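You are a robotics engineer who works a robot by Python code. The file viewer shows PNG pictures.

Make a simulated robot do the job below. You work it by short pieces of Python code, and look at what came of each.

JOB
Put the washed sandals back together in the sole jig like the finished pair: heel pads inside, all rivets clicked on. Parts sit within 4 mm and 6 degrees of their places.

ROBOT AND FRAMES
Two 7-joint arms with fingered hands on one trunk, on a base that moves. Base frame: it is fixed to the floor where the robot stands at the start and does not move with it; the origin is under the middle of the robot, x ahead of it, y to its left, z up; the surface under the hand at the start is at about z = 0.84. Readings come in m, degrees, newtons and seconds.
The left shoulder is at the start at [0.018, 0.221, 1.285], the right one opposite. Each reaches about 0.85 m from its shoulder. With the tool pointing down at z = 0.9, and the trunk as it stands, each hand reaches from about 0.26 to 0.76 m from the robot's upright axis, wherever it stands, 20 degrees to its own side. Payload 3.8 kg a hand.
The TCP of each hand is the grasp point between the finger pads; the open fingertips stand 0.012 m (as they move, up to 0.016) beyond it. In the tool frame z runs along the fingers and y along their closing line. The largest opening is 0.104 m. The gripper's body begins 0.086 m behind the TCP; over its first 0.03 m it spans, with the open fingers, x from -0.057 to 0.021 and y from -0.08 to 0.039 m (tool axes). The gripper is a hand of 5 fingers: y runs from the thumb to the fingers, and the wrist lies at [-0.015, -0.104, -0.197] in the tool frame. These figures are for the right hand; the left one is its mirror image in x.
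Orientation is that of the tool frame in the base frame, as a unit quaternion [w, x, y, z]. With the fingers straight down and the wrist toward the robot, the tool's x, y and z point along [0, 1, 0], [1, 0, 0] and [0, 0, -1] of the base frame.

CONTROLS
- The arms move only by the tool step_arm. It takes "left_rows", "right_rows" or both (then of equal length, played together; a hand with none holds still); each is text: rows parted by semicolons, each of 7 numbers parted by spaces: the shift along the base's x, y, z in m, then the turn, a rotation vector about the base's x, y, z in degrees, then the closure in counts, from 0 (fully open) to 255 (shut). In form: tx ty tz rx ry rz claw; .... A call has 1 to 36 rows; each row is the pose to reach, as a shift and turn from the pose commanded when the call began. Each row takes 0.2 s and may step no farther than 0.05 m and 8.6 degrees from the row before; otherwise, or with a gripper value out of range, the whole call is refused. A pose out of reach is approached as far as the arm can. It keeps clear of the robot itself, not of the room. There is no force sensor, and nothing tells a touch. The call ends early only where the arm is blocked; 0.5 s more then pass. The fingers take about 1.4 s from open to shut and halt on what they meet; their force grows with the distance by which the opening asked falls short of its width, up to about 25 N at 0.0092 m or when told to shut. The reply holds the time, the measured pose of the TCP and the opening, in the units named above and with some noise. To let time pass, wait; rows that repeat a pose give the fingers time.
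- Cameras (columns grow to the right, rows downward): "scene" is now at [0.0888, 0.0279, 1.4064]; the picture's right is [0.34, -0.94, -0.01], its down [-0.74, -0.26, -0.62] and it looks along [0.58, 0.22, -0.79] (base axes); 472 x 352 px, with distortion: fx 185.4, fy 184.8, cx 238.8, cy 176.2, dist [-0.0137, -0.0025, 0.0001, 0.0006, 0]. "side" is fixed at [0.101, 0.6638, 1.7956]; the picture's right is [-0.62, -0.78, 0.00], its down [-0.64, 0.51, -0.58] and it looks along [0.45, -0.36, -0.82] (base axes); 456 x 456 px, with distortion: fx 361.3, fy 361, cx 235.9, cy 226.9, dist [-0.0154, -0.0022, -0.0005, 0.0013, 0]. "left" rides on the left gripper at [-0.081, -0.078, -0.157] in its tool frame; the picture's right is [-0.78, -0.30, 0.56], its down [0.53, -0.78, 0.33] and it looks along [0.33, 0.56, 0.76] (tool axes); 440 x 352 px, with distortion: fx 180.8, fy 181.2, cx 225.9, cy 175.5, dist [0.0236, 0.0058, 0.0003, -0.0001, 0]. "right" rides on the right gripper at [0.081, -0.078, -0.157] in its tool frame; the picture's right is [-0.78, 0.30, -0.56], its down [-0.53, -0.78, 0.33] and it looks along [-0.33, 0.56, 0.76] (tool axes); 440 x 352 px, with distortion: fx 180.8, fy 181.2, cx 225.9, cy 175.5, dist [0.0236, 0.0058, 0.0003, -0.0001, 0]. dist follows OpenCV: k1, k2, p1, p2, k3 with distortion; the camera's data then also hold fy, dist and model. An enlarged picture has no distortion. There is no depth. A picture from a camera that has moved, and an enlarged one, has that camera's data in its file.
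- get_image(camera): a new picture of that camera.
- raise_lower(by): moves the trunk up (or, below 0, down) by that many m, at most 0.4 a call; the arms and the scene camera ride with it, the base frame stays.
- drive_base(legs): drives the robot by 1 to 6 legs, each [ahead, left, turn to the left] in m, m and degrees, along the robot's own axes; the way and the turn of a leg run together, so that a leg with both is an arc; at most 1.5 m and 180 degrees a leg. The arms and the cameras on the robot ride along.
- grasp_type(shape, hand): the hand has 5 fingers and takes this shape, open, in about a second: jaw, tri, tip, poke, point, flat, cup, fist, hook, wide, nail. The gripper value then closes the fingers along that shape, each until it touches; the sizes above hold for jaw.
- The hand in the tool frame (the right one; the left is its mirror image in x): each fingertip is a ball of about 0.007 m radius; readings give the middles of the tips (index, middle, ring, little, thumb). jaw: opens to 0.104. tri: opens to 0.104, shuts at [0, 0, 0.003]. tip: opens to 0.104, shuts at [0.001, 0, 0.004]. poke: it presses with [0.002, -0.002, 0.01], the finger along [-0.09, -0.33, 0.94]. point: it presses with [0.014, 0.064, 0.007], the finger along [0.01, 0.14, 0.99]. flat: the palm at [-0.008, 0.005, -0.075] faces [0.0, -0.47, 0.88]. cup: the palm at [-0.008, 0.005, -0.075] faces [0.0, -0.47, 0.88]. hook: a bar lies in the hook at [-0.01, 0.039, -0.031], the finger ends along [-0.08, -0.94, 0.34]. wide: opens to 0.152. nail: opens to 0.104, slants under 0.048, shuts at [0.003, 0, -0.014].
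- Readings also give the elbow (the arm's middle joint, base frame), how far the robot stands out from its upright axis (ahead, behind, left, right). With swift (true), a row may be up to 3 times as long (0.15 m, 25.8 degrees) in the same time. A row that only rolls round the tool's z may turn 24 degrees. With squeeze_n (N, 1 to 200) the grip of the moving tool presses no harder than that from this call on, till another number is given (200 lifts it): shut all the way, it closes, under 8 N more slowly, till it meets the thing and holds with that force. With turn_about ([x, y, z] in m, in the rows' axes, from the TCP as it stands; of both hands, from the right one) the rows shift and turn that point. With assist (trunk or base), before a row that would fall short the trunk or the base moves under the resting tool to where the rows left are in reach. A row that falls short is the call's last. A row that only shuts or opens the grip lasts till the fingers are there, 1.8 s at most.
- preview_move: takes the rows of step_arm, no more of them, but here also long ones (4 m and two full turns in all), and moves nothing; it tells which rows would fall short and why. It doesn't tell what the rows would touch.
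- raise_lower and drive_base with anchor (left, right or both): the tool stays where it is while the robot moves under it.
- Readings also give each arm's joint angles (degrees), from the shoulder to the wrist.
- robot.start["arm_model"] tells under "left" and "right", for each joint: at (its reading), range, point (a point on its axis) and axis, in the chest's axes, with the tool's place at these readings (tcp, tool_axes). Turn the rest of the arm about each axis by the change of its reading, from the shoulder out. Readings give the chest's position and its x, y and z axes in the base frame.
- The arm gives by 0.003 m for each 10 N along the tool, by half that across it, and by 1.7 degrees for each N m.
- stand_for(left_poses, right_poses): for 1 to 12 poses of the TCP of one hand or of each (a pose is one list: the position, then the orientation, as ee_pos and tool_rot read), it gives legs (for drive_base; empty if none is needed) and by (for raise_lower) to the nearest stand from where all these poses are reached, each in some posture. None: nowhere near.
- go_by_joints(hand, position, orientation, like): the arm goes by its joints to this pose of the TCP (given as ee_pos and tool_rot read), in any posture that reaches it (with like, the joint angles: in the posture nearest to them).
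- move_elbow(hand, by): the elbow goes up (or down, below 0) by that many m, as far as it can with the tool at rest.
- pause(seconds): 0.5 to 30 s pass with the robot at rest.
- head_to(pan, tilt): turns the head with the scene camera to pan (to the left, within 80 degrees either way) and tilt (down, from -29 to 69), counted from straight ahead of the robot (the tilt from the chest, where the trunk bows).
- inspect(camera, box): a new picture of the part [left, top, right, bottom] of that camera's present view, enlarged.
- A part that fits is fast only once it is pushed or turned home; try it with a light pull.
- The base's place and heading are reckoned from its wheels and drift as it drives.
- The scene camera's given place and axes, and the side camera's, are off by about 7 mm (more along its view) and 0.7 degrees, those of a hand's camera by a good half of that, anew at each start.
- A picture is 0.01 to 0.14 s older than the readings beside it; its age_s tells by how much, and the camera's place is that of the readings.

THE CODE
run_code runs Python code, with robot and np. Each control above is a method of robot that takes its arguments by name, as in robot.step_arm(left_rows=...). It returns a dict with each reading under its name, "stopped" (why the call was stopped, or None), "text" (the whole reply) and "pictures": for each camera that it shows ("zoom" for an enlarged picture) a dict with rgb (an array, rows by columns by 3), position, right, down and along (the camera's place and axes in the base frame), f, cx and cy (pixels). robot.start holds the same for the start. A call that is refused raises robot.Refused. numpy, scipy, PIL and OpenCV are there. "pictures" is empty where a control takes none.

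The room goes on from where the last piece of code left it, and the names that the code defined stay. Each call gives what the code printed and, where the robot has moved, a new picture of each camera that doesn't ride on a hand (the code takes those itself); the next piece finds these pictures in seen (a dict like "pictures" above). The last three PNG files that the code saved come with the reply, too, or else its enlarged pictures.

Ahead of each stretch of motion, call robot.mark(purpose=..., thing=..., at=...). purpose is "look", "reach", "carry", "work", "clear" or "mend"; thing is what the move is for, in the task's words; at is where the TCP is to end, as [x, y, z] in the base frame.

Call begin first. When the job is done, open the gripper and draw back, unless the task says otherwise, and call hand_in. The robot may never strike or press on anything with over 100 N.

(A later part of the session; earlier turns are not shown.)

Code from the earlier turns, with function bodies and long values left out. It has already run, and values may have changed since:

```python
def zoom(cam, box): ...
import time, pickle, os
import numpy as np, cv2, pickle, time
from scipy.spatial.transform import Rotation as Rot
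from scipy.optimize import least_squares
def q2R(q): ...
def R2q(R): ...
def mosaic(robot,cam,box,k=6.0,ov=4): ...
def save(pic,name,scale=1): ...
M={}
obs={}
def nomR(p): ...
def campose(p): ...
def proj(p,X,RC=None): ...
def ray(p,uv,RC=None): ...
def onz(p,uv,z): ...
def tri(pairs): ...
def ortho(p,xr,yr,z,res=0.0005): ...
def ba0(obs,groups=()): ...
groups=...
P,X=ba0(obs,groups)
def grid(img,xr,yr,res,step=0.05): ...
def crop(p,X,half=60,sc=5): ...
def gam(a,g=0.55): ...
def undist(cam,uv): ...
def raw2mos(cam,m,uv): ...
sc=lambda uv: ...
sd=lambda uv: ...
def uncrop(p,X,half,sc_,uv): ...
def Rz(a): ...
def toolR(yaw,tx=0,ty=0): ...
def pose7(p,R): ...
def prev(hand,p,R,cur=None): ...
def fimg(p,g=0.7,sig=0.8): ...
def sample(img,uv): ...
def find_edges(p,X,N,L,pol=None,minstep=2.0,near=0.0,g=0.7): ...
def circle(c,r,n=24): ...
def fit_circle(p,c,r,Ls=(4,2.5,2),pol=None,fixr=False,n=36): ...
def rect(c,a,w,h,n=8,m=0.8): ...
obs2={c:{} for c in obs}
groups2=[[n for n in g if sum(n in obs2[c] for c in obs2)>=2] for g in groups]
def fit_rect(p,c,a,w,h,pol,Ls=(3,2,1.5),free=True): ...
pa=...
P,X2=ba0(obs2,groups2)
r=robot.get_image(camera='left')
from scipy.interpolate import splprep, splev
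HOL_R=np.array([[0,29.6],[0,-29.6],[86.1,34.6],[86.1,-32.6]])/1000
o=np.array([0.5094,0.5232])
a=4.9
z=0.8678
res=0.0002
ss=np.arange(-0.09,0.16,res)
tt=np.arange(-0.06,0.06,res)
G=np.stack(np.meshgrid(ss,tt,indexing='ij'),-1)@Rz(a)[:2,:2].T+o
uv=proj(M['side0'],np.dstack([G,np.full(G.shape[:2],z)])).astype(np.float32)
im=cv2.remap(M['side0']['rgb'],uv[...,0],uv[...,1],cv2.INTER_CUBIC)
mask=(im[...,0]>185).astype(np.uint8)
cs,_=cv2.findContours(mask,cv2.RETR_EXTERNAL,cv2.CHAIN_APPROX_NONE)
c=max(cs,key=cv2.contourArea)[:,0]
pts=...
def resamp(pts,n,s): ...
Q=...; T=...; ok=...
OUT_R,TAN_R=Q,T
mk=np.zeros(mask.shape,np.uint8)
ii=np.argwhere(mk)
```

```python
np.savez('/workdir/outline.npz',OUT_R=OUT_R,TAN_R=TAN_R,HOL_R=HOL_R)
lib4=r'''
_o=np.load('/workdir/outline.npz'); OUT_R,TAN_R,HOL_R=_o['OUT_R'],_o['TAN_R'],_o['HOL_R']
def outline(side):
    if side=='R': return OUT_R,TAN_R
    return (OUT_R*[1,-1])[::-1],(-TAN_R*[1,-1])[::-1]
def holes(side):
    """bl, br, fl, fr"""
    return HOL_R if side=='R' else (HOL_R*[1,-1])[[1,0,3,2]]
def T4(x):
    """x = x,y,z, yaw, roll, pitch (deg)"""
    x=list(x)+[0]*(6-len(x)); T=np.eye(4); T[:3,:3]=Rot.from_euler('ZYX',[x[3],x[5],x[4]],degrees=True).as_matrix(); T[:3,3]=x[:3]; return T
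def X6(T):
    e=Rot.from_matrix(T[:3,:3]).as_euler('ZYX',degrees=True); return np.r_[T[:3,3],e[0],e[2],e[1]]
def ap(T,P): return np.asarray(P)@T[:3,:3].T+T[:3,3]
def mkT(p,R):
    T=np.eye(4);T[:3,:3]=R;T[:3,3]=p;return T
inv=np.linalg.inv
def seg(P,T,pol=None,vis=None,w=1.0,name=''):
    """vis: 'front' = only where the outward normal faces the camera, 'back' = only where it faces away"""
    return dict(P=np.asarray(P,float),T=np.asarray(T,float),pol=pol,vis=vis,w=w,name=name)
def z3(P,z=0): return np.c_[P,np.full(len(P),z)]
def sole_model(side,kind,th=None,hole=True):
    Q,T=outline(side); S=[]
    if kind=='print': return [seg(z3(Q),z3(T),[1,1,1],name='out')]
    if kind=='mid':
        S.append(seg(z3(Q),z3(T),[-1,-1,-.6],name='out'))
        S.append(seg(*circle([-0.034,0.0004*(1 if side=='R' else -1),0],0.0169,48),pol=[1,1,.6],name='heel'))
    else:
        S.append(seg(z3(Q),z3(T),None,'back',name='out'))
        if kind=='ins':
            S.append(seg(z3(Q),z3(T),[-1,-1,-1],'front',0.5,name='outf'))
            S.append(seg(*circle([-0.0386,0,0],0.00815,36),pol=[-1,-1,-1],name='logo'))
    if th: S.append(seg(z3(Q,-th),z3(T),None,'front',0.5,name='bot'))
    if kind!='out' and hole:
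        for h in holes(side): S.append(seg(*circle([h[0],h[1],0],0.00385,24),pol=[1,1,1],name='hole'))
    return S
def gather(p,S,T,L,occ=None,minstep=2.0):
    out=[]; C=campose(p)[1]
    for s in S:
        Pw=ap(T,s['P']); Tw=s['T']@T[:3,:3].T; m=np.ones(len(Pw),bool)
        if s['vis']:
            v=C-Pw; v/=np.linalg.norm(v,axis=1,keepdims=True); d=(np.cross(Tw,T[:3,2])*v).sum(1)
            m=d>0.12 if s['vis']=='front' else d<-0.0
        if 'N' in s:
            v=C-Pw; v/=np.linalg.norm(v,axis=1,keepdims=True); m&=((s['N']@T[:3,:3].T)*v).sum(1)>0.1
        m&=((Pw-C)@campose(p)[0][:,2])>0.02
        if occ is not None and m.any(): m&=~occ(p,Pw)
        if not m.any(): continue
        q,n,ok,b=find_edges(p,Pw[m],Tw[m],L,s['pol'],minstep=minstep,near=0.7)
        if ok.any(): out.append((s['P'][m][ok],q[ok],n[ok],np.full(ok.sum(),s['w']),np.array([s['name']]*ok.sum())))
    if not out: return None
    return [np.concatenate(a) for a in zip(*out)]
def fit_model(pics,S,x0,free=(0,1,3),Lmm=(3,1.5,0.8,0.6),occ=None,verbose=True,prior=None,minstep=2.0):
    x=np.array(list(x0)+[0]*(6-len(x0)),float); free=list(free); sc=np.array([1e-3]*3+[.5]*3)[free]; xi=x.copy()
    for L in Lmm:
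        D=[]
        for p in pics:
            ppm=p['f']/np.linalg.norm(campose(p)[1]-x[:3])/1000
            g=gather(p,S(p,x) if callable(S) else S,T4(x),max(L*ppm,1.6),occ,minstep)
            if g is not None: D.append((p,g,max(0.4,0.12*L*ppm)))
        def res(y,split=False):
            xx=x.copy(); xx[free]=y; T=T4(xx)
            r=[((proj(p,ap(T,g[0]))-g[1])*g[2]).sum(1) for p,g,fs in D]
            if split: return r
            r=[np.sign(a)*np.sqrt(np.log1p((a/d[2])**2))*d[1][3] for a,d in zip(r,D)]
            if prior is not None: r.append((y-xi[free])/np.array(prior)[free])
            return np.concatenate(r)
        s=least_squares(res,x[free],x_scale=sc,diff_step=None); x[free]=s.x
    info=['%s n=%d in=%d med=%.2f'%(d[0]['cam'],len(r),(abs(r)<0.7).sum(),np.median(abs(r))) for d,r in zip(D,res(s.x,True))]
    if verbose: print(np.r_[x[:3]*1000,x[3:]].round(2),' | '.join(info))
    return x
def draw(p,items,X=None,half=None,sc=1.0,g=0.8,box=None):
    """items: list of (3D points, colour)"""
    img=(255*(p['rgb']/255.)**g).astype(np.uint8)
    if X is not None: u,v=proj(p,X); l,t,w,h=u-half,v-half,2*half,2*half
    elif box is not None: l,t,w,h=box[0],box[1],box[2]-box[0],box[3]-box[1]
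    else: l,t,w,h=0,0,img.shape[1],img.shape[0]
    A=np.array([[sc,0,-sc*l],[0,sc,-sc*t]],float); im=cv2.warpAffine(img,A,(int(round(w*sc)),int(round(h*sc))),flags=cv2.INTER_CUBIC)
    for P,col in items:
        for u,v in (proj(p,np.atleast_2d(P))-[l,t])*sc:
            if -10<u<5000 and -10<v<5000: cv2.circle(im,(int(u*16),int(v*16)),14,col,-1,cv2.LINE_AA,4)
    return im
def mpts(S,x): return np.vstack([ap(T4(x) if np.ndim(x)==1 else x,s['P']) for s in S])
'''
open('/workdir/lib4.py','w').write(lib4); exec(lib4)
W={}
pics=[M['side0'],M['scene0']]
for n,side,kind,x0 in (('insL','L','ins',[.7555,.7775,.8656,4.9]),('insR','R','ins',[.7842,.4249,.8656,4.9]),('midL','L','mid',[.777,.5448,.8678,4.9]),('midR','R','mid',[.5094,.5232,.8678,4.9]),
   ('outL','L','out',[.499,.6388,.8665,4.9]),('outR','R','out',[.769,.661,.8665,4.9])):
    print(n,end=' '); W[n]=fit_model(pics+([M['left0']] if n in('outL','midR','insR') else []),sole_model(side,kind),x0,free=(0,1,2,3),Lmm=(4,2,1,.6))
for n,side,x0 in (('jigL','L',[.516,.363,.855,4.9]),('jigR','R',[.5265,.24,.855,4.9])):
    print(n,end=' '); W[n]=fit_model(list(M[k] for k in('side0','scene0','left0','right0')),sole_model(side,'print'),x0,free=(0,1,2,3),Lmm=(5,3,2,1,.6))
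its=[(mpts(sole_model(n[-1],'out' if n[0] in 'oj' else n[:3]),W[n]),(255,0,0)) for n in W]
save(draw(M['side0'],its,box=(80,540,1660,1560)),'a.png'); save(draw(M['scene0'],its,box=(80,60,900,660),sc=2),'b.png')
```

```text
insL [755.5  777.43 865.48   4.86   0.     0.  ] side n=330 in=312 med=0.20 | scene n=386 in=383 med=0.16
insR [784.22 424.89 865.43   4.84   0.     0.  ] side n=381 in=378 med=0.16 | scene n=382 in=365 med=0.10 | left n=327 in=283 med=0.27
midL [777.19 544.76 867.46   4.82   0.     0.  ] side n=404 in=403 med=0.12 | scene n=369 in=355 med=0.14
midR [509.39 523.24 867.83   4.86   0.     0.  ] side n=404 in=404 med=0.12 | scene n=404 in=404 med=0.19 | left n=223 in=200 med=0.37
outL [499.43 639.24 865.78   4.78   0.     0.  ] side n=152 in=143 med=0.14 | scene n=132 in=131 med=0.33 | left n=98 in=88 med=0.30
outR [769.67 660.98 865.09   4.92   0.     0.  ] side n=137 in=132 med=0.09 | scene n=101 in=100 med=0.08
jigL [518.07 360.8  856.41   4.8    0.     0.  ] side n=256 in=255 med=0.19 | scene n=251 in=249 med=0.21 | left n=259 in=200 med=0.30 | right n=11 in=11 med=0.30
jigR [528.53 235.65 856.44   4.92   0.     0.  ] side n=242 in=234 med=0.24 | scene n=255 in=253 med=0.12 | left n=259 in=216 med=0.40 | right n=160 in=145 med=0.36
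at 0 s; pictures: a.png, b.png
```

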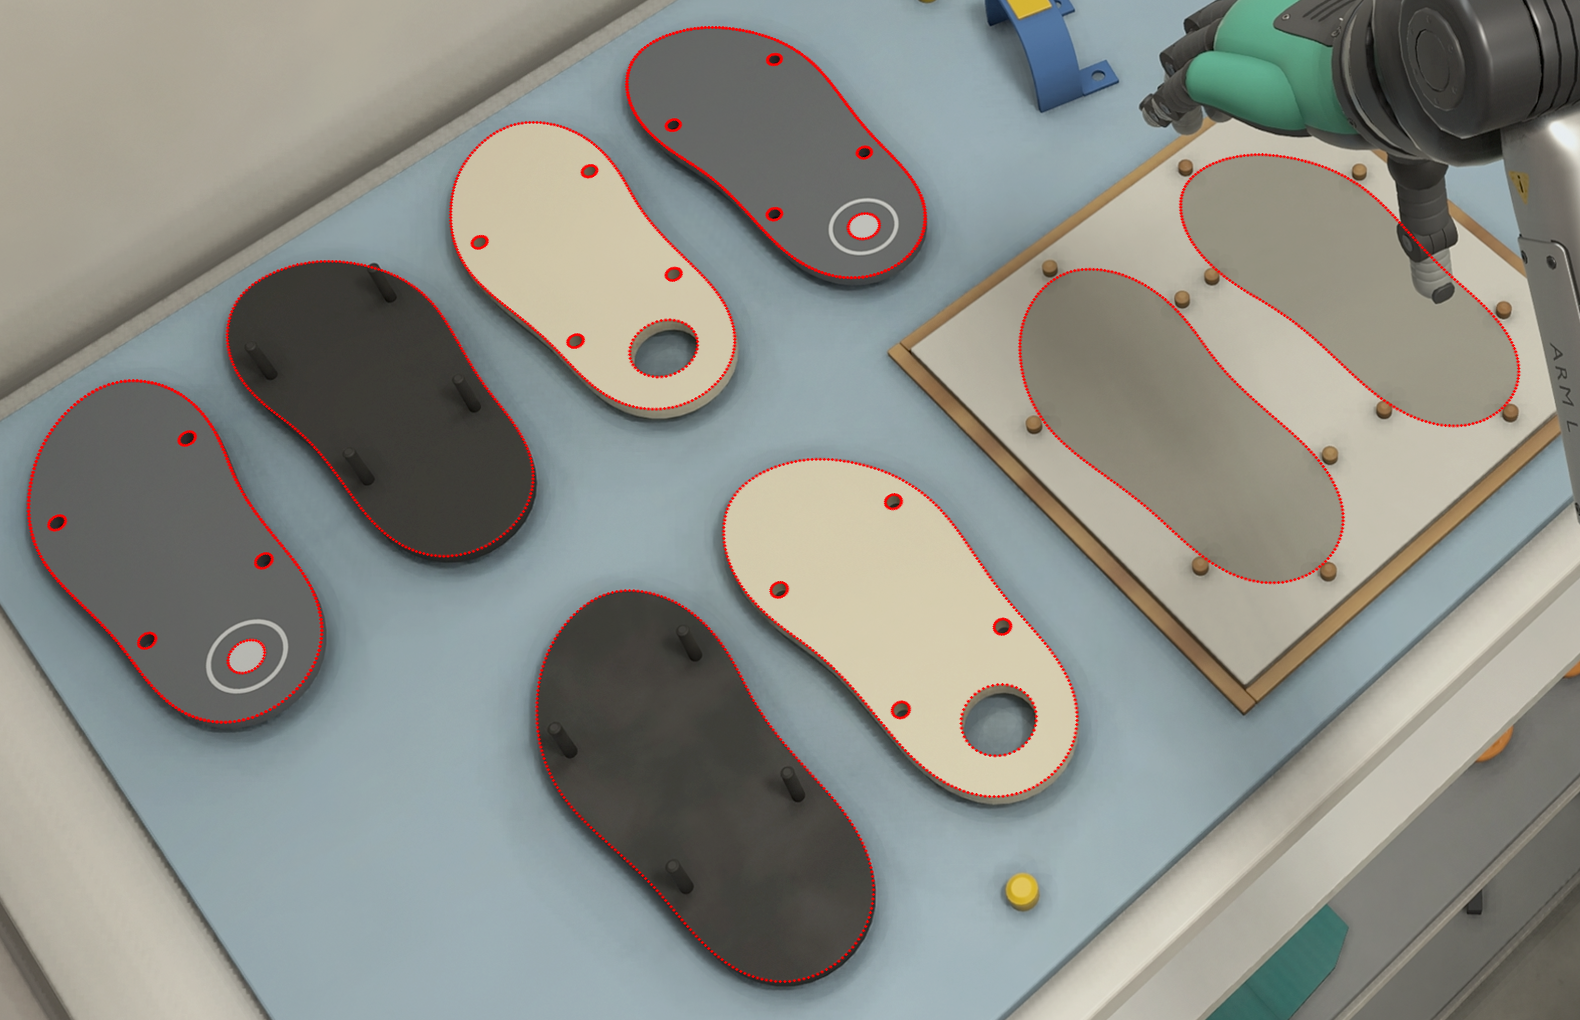

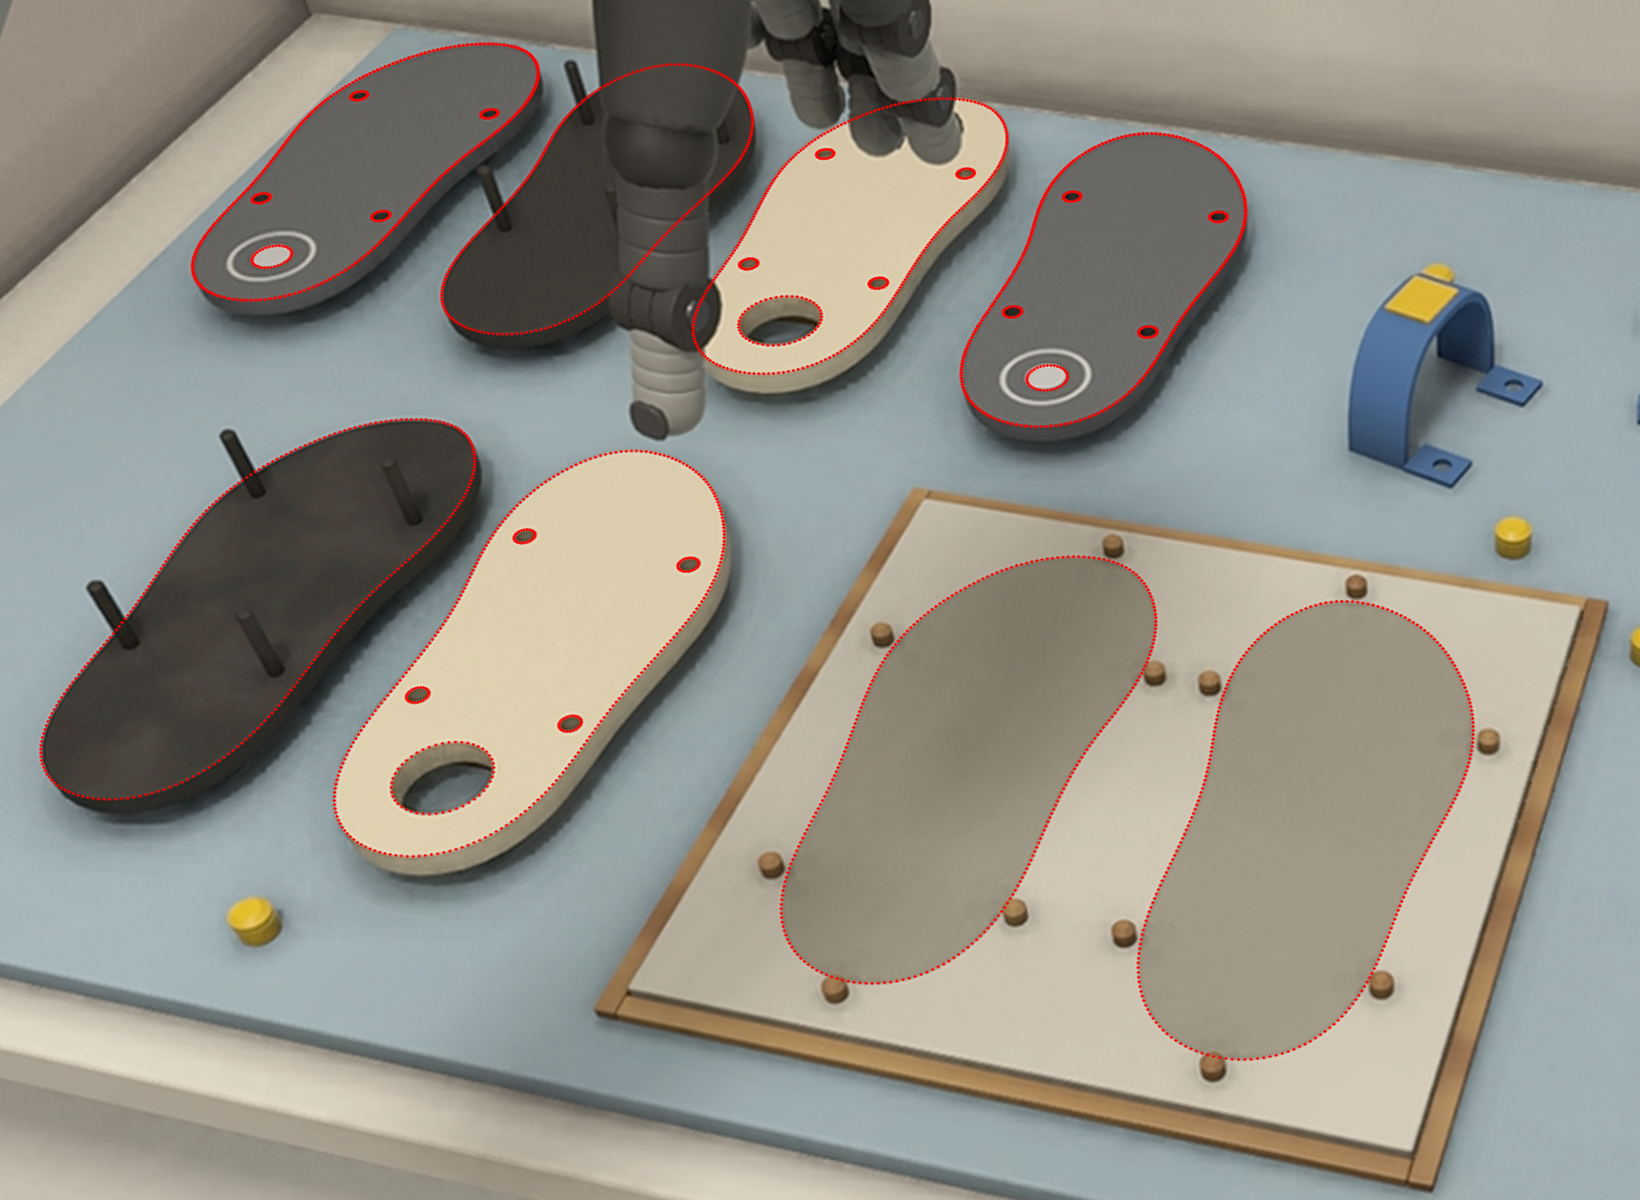

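```python
lib5=r'''
def fit_gen(pics,fun,x0,sc,Lmm=(2,1,0.6),minstep=2.0,verbose=True,prior=None,occ=None,Lmin=1.6):
    """fun(p,x) -> list of segs in world axes (same point count for all x); 'm' may hold a mask"""
    x=np.array(x0,float); xi=x.copy(); sc=np.array(sc,float)
    for L in Lmm:
        D=[]
        for p in pics:
            S=fun(p,x); C=campose(p)[1]; idx=[];qs=[];ns=[];ws=[];o=0
            for s in S:
                Pw,Tw=s['P'],s['T']; m=s.get('m',np.ones(len(Pw),bool)).copy()
                v=C-Pw; dist=np.linalg.norm(v,axis=1); v/=dist[:,None]
                if s['vis']:
                    d=(np.cross(Tw,[0,0,1])*v).sum(1); m&=d>0.12 if s['vis']=='front' else d<0
                if occ is not None: m&=~occ(p,Pw)
                if m.any():
                    Lp=max(L*p['f']/dist.mean()/1000,Lmin)
                    q,n,ok,b=find_edges(p,Pw[m],Tw[m],Lp,s['pol'],minstep=minstep,near=0.7)
                    idx.append(o+np.nonzero(m)[0][ok]);qs.append(q[ok]);ns.append(n[ok]);ws.append(np.full(ok.sum(),s['w']))
                o+=len(Pw)
            if idx and sum(map(len,idx)): D.append((p,np.concatenate(idx),np.vstack(qs),np.vstack(ns),np.concatenate(ws),max(0.4,0.12*Lp)))
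        def res(y,split=False):
            r=[((proj(p,np.vstack([s['P'] for s in fun(p,y)])[i])-q)*n).sum(1) for p,i,q,n,w,fs in D]
            if split: return r
            r=[np.sign(a)*np.sqrt(np.log1p((a/d[5])**2))*d[4] for a,d in zip(r,D)]
            r.append((y-xi)/(np.array(prior) if prior is not None else sc*20))
            return np.concatenate(r)
        s=least_squares(res,x,x_scale=sc); x=s.x
    info=' | '.join('%s %d/%d %.2f'%(d[0]['cam'],(abs(r)<0.7).sum(),len(r),np.median(abs(r))) for d,r in zip(D,res(x,True)))
    if verbose: print((x/np.where(sc<0.01,1e-3,1)).round(2),info)
    return x
def cyl_sides(p,c,r,z0,z1,pol=None,n=10,w=1.0,name='side'):
    C=campose(p)[1]; d=C[:2]-np.asarray(c[:2]); D=np.linalg.norm(d); a=np.arctan2(d[1],d[0]); b=np.arccos(min(r/D,1)); zs=np.linspace(z0,z1,n); S=[]
    for sg in(1,-1):
        P=np.c_[np.full(n,c[0]+r*np.cos(a+sg*b)),np.full(n,c[1]+r*np.sin(a+sg*b)),zs]
        S.append(seg(P,np.tile([0,0,sg*1.0],(n,1)),pol,w=w,name=name))
    return S
def cyl(p,x,y,zt,r,h,pol=None,ch=0.0,rt=None,bottom=True,n=32):
    S=[seg(*circle([x,y,zt-ch],r,n),pol=pol,vis='back',name='top')]
    if rt: S.append(seg(*circle([x,y,zt],rt,n),pol=None,w=.7,name='face'))
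    S+=cyl_sides(p,(x,y),r,zt-h+0.15*h,zt-ch-0.15*h,pol)
    if bottom: S.append(seg(*circle([x,y,zt-h],r,n),pol=pol,vis='front',w=.7,name='bot'))
    return S
def wseg(S,T): return [dict(s,P=ap(T,s['P']),T=s['T']@T[:3,:3].T) for s in S]
'''
open('/workdir/lib5.py','w').write(lib5); exec(lib5)
A4=[M[k] for k in('side0','scene0','left0','right0')]
print('thickness')
for n,th in(('insR',.008),('midR',.01),('outL',.008)):
    Q,T=outline(n[-1]); print(n,end=' ')
    fit_gen([M['scene0'],M['side0']],lambda p,x:wseg([seg(z3(Q,-x[0]),z3(T),[-1,-1,-1] if n[0]=='m' else [1,1,1],'front')],T4(W[n])),[th],[1e-3],Lmm=(2,1.5,1))
print('posts')
for h in holes('L'):
    c=ap(T4(W['outL']),[h[0],h[1],0]); print((c*1000).round(1),end=' ')
    fit_gen(A4[:3],lambda p,x:cyl(p,x[0],x[1],x[2],x[3],x[2]-c[2],None,0.0007),[c[0],c[1],c[2]+0.028,0.0028],[1e-3]*4,minstep=1)
print('pads')
YB=[-1,0,1]
for n,c in (('pad1',(0.676,0.034)),('pad2',(0.598,-0.106))):
    W[n]=fit_gen([M['scene0'],M['right0']]+([M['left0']] if n=='pad1' else [M['side0']]),lambda p,x:cyl(p,*x,pol=[-1,1,1],ch=0.0005),[*c,0.857,0.0155,0.009],[1e-3]*5,Lmm=(4,3,2,1,.6))
print('rivets')
riv0={'r1':((207,520),[0,1,2]),'r2':((1054,555),[1,2,3]),'r3':((1097,480),[1,2,3]),'r4':((905,383),[1,2,3]),'r5':((836,328),[1,2,3]),'r6':((1008,340),[0,1,2,3]),'r7':((990,287),[0,1,2,3]),'r8':(None,[0,2,3])}
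for n,(uv,cs) in riv0.items():
    c=onz(M['scene0'],uv,0.854) if uv else onz(M['side0'],(1006,528),0.854); print(n,end=' ')
    W[n]=fit_gen([A4[i] for i in cs],lambda p,x:cyl(p,*x[:5],pol=[-.6,0,1],ch=0.002),[c[0],c[1],0.860,0.007,0.012],[1e-3]*5,Lmm=(3,2,1,.6))
print('pegs')
pg=[(637,333),(521,377),(657,397),(465,492),(588,516),(497,554),(758,353),(685,402),(824,431),(642,527),(771,552),(686,593)]
PEG=[]
for i,uv in enumerate(pg):
    c=onz(M['scene0'],uv,0.8585)
    x=fit_gen(A4[:3],lambda p,x:cyl(p,x[0],x[1],x[2],x[3],x[2]-0.856,pol=[.6,1,1.2],ch=0.001),[c[0],c[1],0.862,0.004],[1e-3]*4,Lmm=(2,1,.6),verbose=False); PEG.append(x)
    j='jigL' if i<6 else 'jigR'; l=ap(inv(T4(W[j])),x[:3]); Q,_=outline(j[-1]); Qd=resamp(Q,3000,0)[0]
    print(j,(l*1000).round(1),'r',(x[3]*1000).round(2),'gap',((np.linalg.norm(Qd-l[:2],axis=1).min()-x[3])*1000).round(2))
```

```text
thickness
insR [12.91] scene 91/106 0.51 | side 74/103 0.38
midR [9.48] scene 106/108 0.13 | side 80/89 0.18
outL [7.38] scene 33/40 0.25 | side 42/43 0.27
posts
[497.  668.7 865.8] [497.12 668.81 894.62   2.9 ] side 47/47 0.09 | scene 48/51 0.23 | left 44/50 0.21
[501.9 609.7 865.8] [502.11 609.85 894.77   2.87] side 49/49 0.09 | scene 39/41 0.14 | left 50/50 0.20
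[582.5 678.9 865.8] [582.83 679.01 894.45   2.89] side 49/49 0.17 | scene 50/50 0.18 | left 52/52 0.14
[588.1 611.9 865.8] [588.7  612.15 892.07   2.86] side 43/50 0.27 | scene 38/42 0.13
pads
[682.89  33.81 857.26  15.78   8.44] scene 51/51 0.16 | right 50/50 0.24 | left 48/51 0.28
[ 603.44 -108.95  857.27   15.79    8.14] scene 50/50 0.11 | right 48/48 0.12 | side 32/32 0.33
rivets
r1 [409.35 555.1  859.68   6.8   10.97] side 48/48 0.08 | scene 47/50 0.40 | left 50/50 0.18
r2 [560.6   19.75 859.71   6.75  11.25] scene 50/50 0.26 | left 49/49 0.26 | right 48/48 0.34
r3 [634.78   5.   859.45   6.73  11.15] scene 50/50 0.18 | left 50/50 0.23 | right 50/50 0.29
r4 [685.01 153.07 858.98   6.76  10.86] scene 52/52 0.20 | left 50/50 0.24 | right 49/50 0.22
r5 [726.55 218.62 858.85   6.75  10.81] scene 50/50 0.17 | left 50/50 0.17 | right 51/51 0.18
r6 [755.08  92.21 858.84   6.7   10.94] side 50/50 0.14 | scene 50/50 0.17 | left 51/51 0.21 | right 50/50 0.17
r7 [813.25 119.11 858.72   6.69  10.93] side 50/50 0.14 | scene 50/50 0.23 | left 50/50 0.16 | right 50/50 0.17
r8 [874.44 299.8  858.65   6.71  10.97] side 50/50 0.20 | left 50/50 0.11 | right 50/50 0.14
pegs
jigL [148.5 -14.9   5.3] r 3.98 gap 1.74
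jigL [82.  51.1  5.4] r 3.97 gap 1.72
jigL [ 86.8 -52.2   5.3] r 3.99 gap 1.49
jigL [-31.7  42.9   5.5] r 4.06 gap 1.59
jigL [-31.  -43.7   5. ] r 4.07 gap 1.16
jigL [-75.5   0.7   5.6] r 4.06 gap 1.56
jigR [148.6  15.    5.2] r 3.98 gap 1.93
jigR [87.  52.4  5.2] r 4.0 gap 1.67
jigR [ 82.2 -51.    5.4] r 3.98 gap 1.63
jigR [-30.9  44.1   5.2] r 4.02 gap 1.55
jigR [-31.5 -42.7   5.2] r 4.02 gap 1.41
jigR [-75.3  -0.3   5.3] r 4.01 gap 1.38
at 0 s; pictures: none, as the robot has not moved
```

```python
am=robot.start['arm_model']
def zero_model(h):
    m=am[h]; P=np.array(m['point'],float); A=np.array(m['axis'],float); A/=np.linalg.norm(A,axis=1,keepdims=True); tcp=np.array(m['tcp'],float); Rt=np.array(m['tool_axes'],float).T
    for i in range(7):
        R=Rot.from_rotvec(-A[i]*np.radians(m['at'][i])).as_matrix()
        for j in range(i+1,7): P[j]=P[i]+R@(P[j]-P[i]); A[j]=R@A[j]
        tcp=P[i]+R@(tcp-P[i]); Rt=R@Rt
    return P,A,tcp,Rt
for h in('left','right'):
    P_,A_,t_,R_=zero_model(h); print(h);print(P_);print(A_);print(t_);print(R_)
import scipy; print(scipy.__version__, os.cpu_count())
```

```text
left
[[ 0.0398  0.152   0.0003]
 [ 0.0397  0.221   0.0003]
 [ 0.0397  0.2209 -0.0873]
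 [ 0.0694  0.221  -0.2917]
 [ 0.0398  0.2211 -0.3966]
 [ 0.0399  0.221  -0.6197]
 [ 0.0399  0.221  -0.6747]]
[[ 0.     -1.     -0.0001]
 [ 1.      0.      0.0002]
 [-0.0002 -0.0001  1.    ]
 [ 0.     -1.     -0.0001]
 [-0.0002  0.      1.    ]
 [ 0.     -1.     -0.    ]
 [-0.0002 -0.      1.    ]]
[ 0.0046  0.206  -0.8402]
[[-0.      0.7988 -0.6016]
 [ 1.      0.     -0.    ]
 [-0.     -0.6016 -0.7988]]
right
[[ 0.0398 -0.1522  0.0002]
 [ 0.0398 -0.2212  0.0002]
 [ 0.0398 -0.2212 -0.0873]
 [ 0.0694 -0.2211 -0.2917]
 [ 0.0399 -0.2212 -0.3966]
 [ 0.0399 -0.2211 -0.6197]
 [ 0.0398 -0.2212 -0.6747]]
[[ 0.     -1.     -0.0001]
 [-1.     -0.0001 -0.0001]
 [ 0.0001  0.0001 -1.    ]
 [ 0.0001 -1.     -0.0001]
 [ 0.0002  0.0001 -1.    ]
 [ 0.     -1.     -0.0001]
 [ 0.0001  0.0001 -1.    ]]
[ 0.0046 -0.2061 -0.8402]
[[ 0.      0.7987 -0.6017]
 [ 1.      0.0001  0.0001]
 [ 0.0002 -0.6017 -0.7987]]
1.16.1 2
at 0 s; pictures: none, as the robot has not moved
```

```python
lib6=r'''
TH=4.85; RT=Rz(TH)
def b2t(p): return np.asarray(p,float)@RT
def t2b(p): return np.asarray(p,float)@RT.T
LIM=np.array([[-66,170],[-23,147],[-147,147],[2,144],[-164,164],[-115,115],[-172,172.]])
RT0=np.array([[0,.7988,-.6016],[1,0,0],[0,-.6016,-.7988]])
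def _Ry(a):
    c,s=np.cos(a),np.sin(a);z=np.zeros_like(a);o=z+1; return np.stack([np.stack([c,z,s],-1),np.stack([z,o,z],-1),np.stack([-s,z,c],-1)],-2)
def _Rx(a):
    c,s=np.cos(a),np.sin(a);z=np.zeros_like(a);o=z+1; return np.stack([np.stack([o,z,z],-1),np.stack([z,c,-s],-1),np.stack([z,s,c],-1)],-2)
def _Rz(a):
    c,s=np.cos(a),np.sin(a);z=np.zeros_like(a);o=z+1; return np.stack([np.stack([c,-s,z],-1),np.stack([s,c,z],-1),np.stack([z,z,o],-1)],-2)
SH=np.array([.0398,.2211,.0002]);UA=np.array([.0296,0,-.292]);FA=np.array([-.0296,0,-.328]);WT=np.array([-.0353,-.015,-.2205])
MY=np.diag([1.,-1,1]);MX=np.diag([-1.,1,1])
def fk(h,q,Tc=np.eye(4)):
    q=np.radians(np.asarray(q,float)); R3=_Ry(-q[...,0])@_Rx(q[...,1])@_Rz(q[...,2]); E=SH+R3@UA; R4=R3@_Ry(-q[...,3]); Wr=E+R4@FA
    R5=R4@_Rz(q[...,4]); R7=R5@_Ry(-q[...,5])@_Rz(q[...,6]); p=Wr+R7@WT; R=R7@RT0; a4=R3[...,:,1]; a6=R5[...,:,1]; S=SH
    if h=='right': E,Wr,p,a4,a6,S=E@MY,Wr@MY,p@MY,a4@MY,a6@MY,SH@MY; R=MY@R@MX
    Rc=Tc[:3,:3]
    return dict(S=ap(Tc,S),E=ap(Tc,E),W=ap(Tc,Wr),p=ap(Tc,p),R=Rc@R,a4=a4@Rc.T,a6=a6@Rc.T)
def wrap(a): return (a+180)%360-180
def ik(h,p,R,Tc,n=72):
    """all postures over the elbow's swivel: rows of 7 angles + swivel index + branch"""
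    p=ap(inv(Tc),p); R=Tc[:3,:3].T@R
    if h=='right': p=p@MY; R=MY@R@MX
    R7=R@RT0.T; w=p-R7@WT-SH; d=np.linalg.norm(w); l1,l2=np.linalg.norm(UA),np.linalg.norm(FA)
    c=(d*d-l1*l1-l2*l2)/(2*l1*l2)
    if abs(c)>1: return np.zeros((0,9)),d
    q4=np.arccos(c)+np.arctan2(.0296,.292)+np.arctan2(.0296,.328); R4=_Ry(np.array(-q4)); w0=UA+R4@FA
    def fr(a,b):
        a=a/np.linalg.norm(a); b=b-a*(a@b); b/=np.linalg.norm(b); return np.stack([a,b,np.cross(a,b)],1)
    ph=np.linspace(-np.pi,np.pi,n,endpoint=False)
    R3=fr(w,np.array([0,0,-1.]))@_Rx(ph)@fr(w0,UA).T
    out=[]
    for b1 in(0,1):
        q2=np.arcsin(np.clip(-R3[:,1,2],-1,1)); q1=-np.arctan2(R3[:,0,2],R3[:,2,2]); q3=np.arctan2(R3[:,1,0],R3[:,1,1])
        if b1: q2=np.pi-q2; q1=q1+np.pi; q3=q3+np.pi
        Rw=np.swapaxes(R3@R4,1,2)@R7
        for b2 in(0,1):
            be=np.arccos(np.clip(Rw[:,2,2],-1,1)); q5=np.arctan2(Rw[:,1,2],Rw[:,0,2]); q7=np.arctan2(Rw[:,2,1],-Rw[:,2,0])
            if b2: be=-be; q5=q5+np.pi; q7=q7+np.pi
            q=wrap(np.degrees(np.stack([q1,q2,q3,np.full(n,q4),q5,-be,q7],1)))
            out.append(np.c_[q,np.degrees(ph),np.full(n,b1*2+b2)])
    Q=np.vstack(out); ok=((Q[:,:7]>=LIM[:,0])&(Q[:,:7]<=LIM[:,1])).all(1)
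    return Q[ok],d
def jmargin(Q): return np.minimum(Q[...,:7]-LIM[:,0],LIM[:,1]-Q[...,:7]).min(-1)
def roomdist(P,ztop=0.87):
    t=b2t(P); du=np.maximum(0.395-t[...,0],0); dz=t[...,2]-np.where(t[...,0]>0.45,ztop,0.85)
    dt=np.where(dz>0,np.hypot(du,dz),np.where(du>0,du,dz))
    return np.minimum.reduce([t[...,1]+0.3385,0.8387-t[...,1],1.008-t[...,0],dt])
def wallsdist(P):
    t=b2t(P); return np.minimum.reduce([t[...,1]+0.3385,0.8387-t[...,1],1.008-t[...,0]])
def clearance(h,Q,Tc):
    f=fk(h,Q[...,:7],Tc); sx=-1 if h=='left' else 1; c=[]
    for k in(-.03,.03): c.append(roomdist(f['E']+k*f['a4'])-0.065)
    for k in(.3,.6): c.append(roomdist(f['E']+k*(f['W']-f['E']))-0.04); c.append(roomdist(f['E']+k*(f['S']-f['E']))-0.045)
    for k in(-.04,.04): c.append(roomdist(f['W']+k*f['a6'])-0.048)
    c.append(roomdist(f['p']+f['R']@np.array([sx*.081,-.078,-.165]))-0.03)
    for y in(-.06,.066): c.append(wallsdist(f['p']+f['R']@np.array([0,y,-.02]))-0.01)
    return np.minimum.reduce(c)
def chest_guess(by):
    return np.array([-0.0226+0.3*abs(min(by,0)),0,1.286+by]),1.6+55*abs(min(by,0))
def standT(u,v,hd,by):
    c,pit=chest_guess(by); R=Rz(hd+TH)
    return mkT(t2b([u,v,0])+R@c,R@_Ry(np.radians(np.array(pit))))
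'''
open('/workdir/lib6.py','w').write(lib6); exec(lib6)
s=robot.start; Tc0=mkT(s['chest position'],np.array(s['chest axes']).T)
for h in('left','right'):
    f=fk(h,s[h+'_joint angles'],Tc0); print(f['p'],f['E'],s[h+'_elbow'],R2q(f['R']))
    Q,d=ik(h,f['p'],f['R'],Tc0,720); i=np.argmin(abs(Q[:,:7]-s[h+'_joint angles']).sum(1)) ; print(Q[i],d,clearance(h,Q[i],Tc0))
def score(h,p,R,Tc):
    Q,d=ik(h,p,R,Tc,48)
    if not len(Q): return -9,None,d
    sc_=np.minimum(np.minimum(jmargin(Q)/10,clearance(h,Q,Tc)/0.04),(0.6228-d)/0.015); i=np.argmax(sc_); return sc_[i],Q[i],d
def gp(n,s=0.005,z=None): 
    p=ap(T4(W[n]),[s,0,0]); return p if z is None else np.r_[p[:2],z]
for st in [(0.135,0.30,0,-0.25),(0.135,0.40,0,-0.25),(0.135,0.25,0,-0.3),(0.135,0.35,0,-0.15),(0.09,0.30,-25,-0.25)]:
    Tc=standT(*st); print(st)
    for h,yaw in(('left',-90),('left',90),('right',90),('right',-90)):
        print('  ',h,yaw,' '.join('%s %.1f'%(n,min(score(h,gp(n,z=z),toolR(yaw+TH),Tc)[0] for z in(0.867,0.92))) for n in('insL','outR','midL','insR','outL','midR','jigL','jigR')))
```

```text
[0.4803 0.3238 1.1109] [0.1391 0.4015 1.0879] [0.1408, 0.4008, 1.0869] [-0.      0.7072  0.707   0.0007]
[  26.0112   37.5972    2.5966  116.4997   37.839  -100.012    14.0532   32.        0.    ] 0.3778371297421766 0.2438416427777642
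[ 0.4768 -0.0743  1.1303] [ 0.2179 -0.2266  1.071 ] [0.2201, -0.2245, 1.0698] [0.0004 0.7072 0.7071 0.0004]
[  39.5355    3.6767  -25.0463  115.7997    4.0925 -114.9934   26.7845   18.5       0.    ] 0.38084090050548863 0.001161012430065722
(0.135, 0.3, 0, -0.25)
   left -90 insL -9.0 outR -9.0 midL -9.0 insR 0.1 outL 0.6 midR 0.7 jigL 1.6 jigR 3.3
   left 90 insL 1.3 outR 1.6 midL 0.8 insR -9.0 outL 0.8 midR 1.0 jigL 1.4 jigR 0.3
   right 90 insL -9.0 outR -9.0 midL -9.0 insR -9.0 outL 1.1 midR 3.3 jigL 2.5 jigR 2.0
   right -90 insL -9.0 outR -9.0 midL -9.0 insR -9.0 outL -9.0 midR -9.0 jigL 1.4 jigR 1.2
(0.135, 0.4, 0, -0.25)
   left -90 insL -9.0 outR -9.0 midL 0.0 insR -9.0 outL -1.3 midR -1.0 jigL 1.5 jigR 2.8
   left 90 insL 1.3 outR 0.9 midL -9.0 insR -9.0 outL 0.2 midR 1.5 jigL 0.6 jigR -9.0
   right 90 insL -9.0 outR -9.0 midL -9.0 insR 0.0 outL 3.0 midR 3.3 jigL 2.0 jigR 2.2
   right -90 insL -9.0 outR -9.0 midL -9.0 insR -9.0 outL -9.0 midR 0.7 jigL 1.4 jigR 0.9
(0.135, 0.25, 0, -0.3)
   left -90 insL -9.0 outR -9.0 midL -9.0 insR 0.6 outL 1.4 midR 1.4 jigL 1.8 jigR 2.8
   left 90 insL 1.3 outR 1.5 midL 1.1 insR -9.0 outL 1.4 midR 0.6 jigL 0.6 jigR 0.6
   right 90 insL -9.0 outR -9.0 midL -9.0 insR -9.0 outL -9.0 midR 2.4 jigL 2.9 jigR 1.8
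   right -90 insL -9.0 outR -9.0 midL -9.0 insR -9.0 outL -9.0 midR -9.0 jigL 0.6 jigR 0.6
(0.135, 0.35, 0, -0.15)
   left -90 insL -9.0 outR -9.0 midL -9.0 insR -9.0 outL 0.1 midR 0.4 jigL 1.8 jigR 3.3
   left 90 insL 0.4 outR -9.0 midL -9.0 insR -9.0 outL 0.4 midR 2.0 jigL 1.3 jigR -9.0
   right 90 insL -9.0 outR -9.0 midL -9.0 insR -9.0 outL 2.0 midR 3.3 jigL 2.8 jigR 2.6
   right -90 insL -9.0 outR -9.0 midL -9.0 insR -9.0 outL -9.0 midR -9.0 jigL 2.1 jigR 1.6
(0.09, 0.3, -25, -0.25)
   left -90 insL -9.0 outR -9.0 midL 1.9 insR 2.7 outL 1.3 midR 1.1 jigL 1.2 jigR 2.0
   left 90 insL 1.3 outR 1.7 midL 1.2 insR 0.8 outL 0.6 midR 0.9 jigL 0.9 jigR 1.2
   right 90 insL -9.0 outR -9.0 midL -9.0 insR -9.0 outL -9.0 midR -9.0 jigL 2.3 jigR 3.2
   right -90 insL -9.0 outR -9.0 midL -9.0 insR -9.0 outL -9.0 midR -9.0 jigL -9.0 jigR 0.9
at 0 s; pictures: none, as the robot has not moved
```

```python
def umax(hd): return 0.41-0.025-max(0.235,max(0.17*np.cos(np.radians(a+hd))+0.147 for a in(60,-60,180)))
def vmax(hd): return 0.8387-0.03-max(0.17*np.sin(np.radians(a+hd))+0.147 for a in(60,-60,180))
names=('insL','outR','midL','insR','outL','midR','jigL','jigR')
out=[]
for hd in(15,20,25,30,35,40,50):
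  for v in(0.36,0.40,0.44,0.48):
    if v>vmax(hd): continue
    for by in(-0.1,-0.15,-0.2,-0.25,-0.3):
        Tc=standT(umax(hd),v,hd,by)
        sc_=[min(score('right',gp(n,z=z),toolR(90+TH),Tc)[0] for z in(0.867,0.92)) for n in names]
        pads=[max(score('right',W[n][:3],toolR(y),Tc)[0] for y in(-60,-30,0,30)) for n in('pad1','pad2')]
        out.append((min(sc_+pads),hd,round(umax(hd),3),v,by,np.round(sc_+pads,1)))
out.sort(key=lambda a:-a[0])
for o_ in out[:25]: print(round(o_[0],2),*o_[1:])
```

```text
0.88 50 0.071 0.48 -0.15 [1.2 2.6 2.9 3.  1.3 0.9 1.8 2.  3.1 2.8]
0.71 40 0.078 0.48 -0.25 [1.2 2.4 2.6 3.  1.2 0.7 1.5 1.1 3.1 2.8]
0.7 35 0.084 0.48 -0.3 [0.7 2.1 2.5 2.8 1.4 0.8 1.4 1.  3.1 2.7]
0.69 50 0.071 0.48 -0.2 [1.3 2.6 2.9 3.1 1.  0.7 1.8 1.4 3.1 2.8]
0.69 50 0.071 0.44 -0.2 [1.2 2.6 2.8 3.  1.3 0.7 1.3 1.6 3.1 2.8]
0.66 40 0.078 0.48 -0.2 [0.7 2.5 2.7 3.  1.5 0.9 1.5 1.9 3.1 2.8]
0.65 40 0.078 0.48 -0.3 [1.3 2.4 2.6 2.9 1.2 0.7 1.2 0.6 3.1 2.6]
0.64 50 0.071 0.4 -0.3 [0.7 2.5 2.6 2.8 1.4 0.6 1.1 0.8 3.  2.3]
0.57 50 0.071 0.48 -0.25 [1.3 2.6 2.8 3.  0.8 0.6 1.3 1.  3.1 2.7]
0.53 50 0.071 0.4 -0.25 [0.5 2.7 2.6 2.9 1.5 0.6 0.9 1.2 3.1 2.8]
0.53 50 0.071 0.44 -0.25 [1.3 2.6 2.7 2.9 1.1 0.5 1.3 1.1 3.1 2.7]
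0.49 50 0.071 0.44 -0.3 [1.3 2.5 2.6 2.9 1.  0.6 0.9 0.5 2.9 2.2]
0.43 35 0.084 0.48 -0.25 [0.4 2.4 2.6 2.9 1.5 0.8 1.4 1.2 3.1 2.8]
0.35 40 0.078 0.44 -0.3 [0.4 2.2 2.5 2.8 1.5 0.8 1.2 0.8 3.1 2.7]
0.16 50 0.071 0.48 -0.3 [1.3 2.5 2.7 2.8 0.8 0.7 0.9 0.2 2.8 1.6]
0.16 50 0.071 0.44 -0.15 [0.2 2.5 2.7 3.1 1.6 0.9 1.4 2.2 3.1 2.8]
0.09 40 0.078 0.44 -0.25 [0.1 2.4 2.6 2.9 1.6 0.8 1.1 1.2 3.1 2.8]
0.01 50 0.071 0.4 -0.2 [0.  2.7 2.7 3.  1.7 0.8 1.  1.8 3.1 2.8]
-9 15 0.118 0.36 -0.1 [-9.  -9.  -9.  -9.   3.3  3.3  2.3  2.3  3.1  3.1]
-9 15 0.118 0.36 -0.15 [-9.  -9.  -9.   0.7  3.3  3.2  1.8  1.9  3.1  3. ]
-9 15 0.118 0.36 -0.2 [-9.  -9.  -9.   1.8  3.3  2.9  1.5  1.6  3.1  2.8]
-9 15 0.118 0.36 -0.25 [-9.  -9.   0.2  2.3  3.3  2.6  1.2  1.4  3.1  2.8]
-9 15 0.118 0.36 -0.3 [-9.  -9.   0.5  2.5  3.1  2.5  1.2  1.4  3.1  2.8]
-9 15 0.118 0.4 -0.1 [-9.  -9.  -9.  -9.   3.3  3.2  2.2  2.6  3.1  3.1]
-9 15 0.118 0.4 -0.15 [-9.  -9.  -9.   1.   3.3  2.8  1.7  2.2  3.1  3.1]
at 0 s; pictures: none, as the robot has not moved
```

```python
def score(h,p,R,Tc,n=36,swmax=135):
    Q,d=ik(h,p,R,Tc,n)
    Q=Q[(Q[:,8]==0)&(Q[:,7]>-30)&(Q[:,7]<=swmax)] if len(Q) else Q
    if not len(Q): return -9,None,d
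    sc_=np.minimum(np.minimum(jmargin(Q)/10,clearance(h,Q,Tc)/0.03),(0.6228-d)/0.012); i=np.argmax(sc_); return sc_[i],Q[i],d
opts=(('left',-90),('left',90),('right',90))
out=[];t0=time.time()
for hd in(-40,-30,-20,-10,0,10,20,30):
  for v in(0.24,0.28,0.32,0.36,0.40,0.44,0.48):
    if v>vmax(hd): continue
    for by in(-0.1,-0.15,-0.2,-0.25,-0.3):
        Tc=standT(umax(hd),v,hd,by); tab={}
        for h,y in opts:
            for n in names: tab[h,y,n]=min(score(h,gp(n,z=z),toolR(y+TH),Tc)[0] for z in(0.867,0.92))
        best=[]
        for n in names[:6]:
            c=[(min(tab[h,y,n],tab[h,y,'jig'+n[-1]]),h[0]+str(y)) for h,y in opts]; best.append(max(c))
        out.append((min(b[0] for b in best),hd,round(umax(hd),3),v,by,' '.join('%s:%s %.1f'%(n,b[1],b[0]) for n,b in zip(names,best))))
out.sort(key=lambda a:-a[0]); print(time.time()-t0)
for o_ in out[:30]: print(round(o_[0],2),*o_[1:])
```

```text
9.794661283493042
0.05 -40 0.078 0.4 -0.15 insL:l90 0.1 outR:l-90 1.7 midL:l-90 1.4 insR:l-90 2.8 outL:l-90 0.2 midR:l-90 0.3
-0.59 -40 0.078 0.44 -0.15 insL:l90 0.0 outR:l-90 1.7 midL:l-90 1.0 insR:l-90 3.3 outL:l-90 -0.6 midR:l-90 -0.5
-1.84 -20 0.108 0.48 -0.3 insL:l-90 -1.8 outR:l-90 -0.7 midL:l-90 1.0 insR:l-90 1.6 outL:r90 1.5 midR:r90 2.8
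-1.84 0 0.15 0.48 -0.3 insL:l-90 -1.8 outR:l-90 -0.3 midL:r90 0.8 insR:r90 1.7 outL:r90 1.6 midR:r90 1.7
-1.86 -20 0.108 0.48 -0.25 insL:l-90 -1.9 outR:l-90 -0.1 midL:l-90 1.2 insR:l-90 1.2 outL:r90 1.6 midR:r90 3.2
-1.86 -10 0.129 0.44 -0.3 insL:l-90 -1.9 outR:l-90 0.0 midL:l-90 1.0 insR:l-90 1.0 outL:r90 2.4 midR:r90 3.0
-1.86 -40 0.078 0.44 -0.2 insL:l-90 -1.9 outR:l-90 1.4 midL:l-90 1.0 insR:l-90 3.1 outL:l-90 -1.0 midR:l-90 -0.9
-1.87 -20 0.108 0.44 -0.3 insL:l-90 -1.9 outR:l-90 0.1 midL:l-90 0.9 insR:l-90 2.5 outL:r90 0.8 midR:r90 2.9
-1.87 0 0.15 0.48 -0.25 insL:l-90 -1.9 outR:l-90 0.8 midL:r90 0.5 insR:r90 1.6 outL:r90 1.7 midR:r90 2.2
-1.87 -30 0.091 0.44 -0.2 insL:l-90 -1.9 outR:l-90 1.1 midL:l-90 1.1 insR:l-90 3.0 outL:l-90 -1.7 midR:r90 1.1
-1.87 0 0.15 0.44 -0.3 insL:l-90 -1.9 outR:l-90 0.1 midL:l-90 1.0 insR:r90 1.9 outL:r90 1.6 midR:r90 1.9
-1.87 -20 0.108 0.48 -0.2 insL:l-90 -1.9 outR:l-90 0.8 midL:l-90 1.4 insR:l-90 0.5 outL:r90 1.5 midR:r90 3.5
-1.87 -20 0.108 0.44 -0.2 insL:l-90 -1.9 outR:l-90 1.2 midL:l-90 1.2 insR:l-90 1.5 outL:r90 0.8 midR:r90 2.9
-1.88 -40 0.078 0.48 -0.15 insL:l-90 -1.9 outR:l-90 1.1 midL:l-90 1.0 insR:l-90 2.5 outL:l-90 -1.6 midR:l-90 -0.8
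-1.88 -10 0.129 0.44 -0.25 insL:l-90 -1.9 outR:l-90 0.5 midL:l-90 1.1 insR:l-90 0.6 outL:r90 2.4 midR:r90 3.2
-1.88 -20 0.108 0.44 -0.25 insL:l-90 -1.9 outR:l-90 0.4 midL:l-90 1.1 insR:l-90 2.2 outL:r90 0.8 midR:r90 2.9
-1.88 -40 0.078 0.44 -0.25 insL:l-90 -1.9 outR:l-90 1.2 midL:l-90 0.9 insR:l-90 2.8 outL:l-90 -1.4 midR:l-90 -1.5
-1.88 -40 0.078 0.44 -0.3 insL:l-90 -1.9 outR:l-90 0.7 midL:l-90 0.8 insR:l-90 2.4 outL:l-90 -1.8 midR:l-90 -1.5
-2.01 -40 0.078 0.48 -0.2 insL:l-90 -1.9 outR:l-90 0.8 midL:l-90 0.9 insR:l-90 3.3 outL:l-90 -2.0 midR:l-90 -1.6
-2.11 -30 0.091 0.44 -0.25 insL:l-90 -1.9 outR:l-90 0.6 midL:l-90 1.0 insR:l-90 3.0 outL:l-90 -2.1 midR:r90 1.1
-2.23 -30 0.091 0.48 -0.15 insL:l-90 -1.9 outR:l-90 1.2 midL:l-90 1.2 insR:l-90 0.8 outL:l-90 -2.2 midR:r90 1.6
-2.39 -40 0.078 0.48 -0.25 insL:l-90 -1.9 outR:l-90 0.2 midL:l-90 0.8 insR:l-90 3.2 outL:l-90 -2.4 midR:l-90 -2.2
-2.5 -30 0.091 0.44 -0.3 insL:l-90 -1.9 outR:l-90 0.5 midL:l-90 0.9 insR:l-90 2.5 outL:l-90 -2.5 midR:r90 1.1
-2.56 -30 0.091 0.48 -0.2 insL:l-90 -1.9 outR:l-90 0.7 midL:l-90 1.1 insR:l-90 2.2 outL:l-90 -2.6 midR:r90 1.7
-2.71 -40 0.078 0.48 -0.3 insL:l-90 -1.9 outR:l-90 0.2 midL:l-90 0.8 insR:l-90 2.4 outL:l-90 -2.7 midR:l-90 -2.3
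-2.94 -30 0.091 0.48 -0.25 insL:l-90 -1.9 outR:l-90 -0.0 midL:l-90 1.1 insR:l-90 2.9 outL:l-90 -2.9 midR:r90 1.8
-3.65 -30 0.091 0.48 -0.3 insL:l-90 -1.8 outR:l-90 -0.4 midL:l-90 0.8 insR:l-90 2.8 outL:l-90 -3.7 midR:r90 1.8
-9 -40 0.078 0.24 -0.1 insL:r90 -9.0 outR:r90 -9.0 midL:r90 -9.0 insR:l-90 1.6 outL:l-90 1.3 midR:l-90 1.6
-9 -40 0.078 0.24 -0.15 insL:r90 -9.0 outR:r90 -9.0 midL:l-90 0.7 insR:l-90 1.2 outL:l-90 0.8 midR:l-90 1.2
-9 -40 0.078 0.24 -0.2 insL:r90 -9.0 outR:r90 -9.0 midL:l-90 0.9 insR:l-90 0.9 outL:l-90 0.4 midR:l-90 0.9
at 0 s; pictures: none, as the robot has not moved
```

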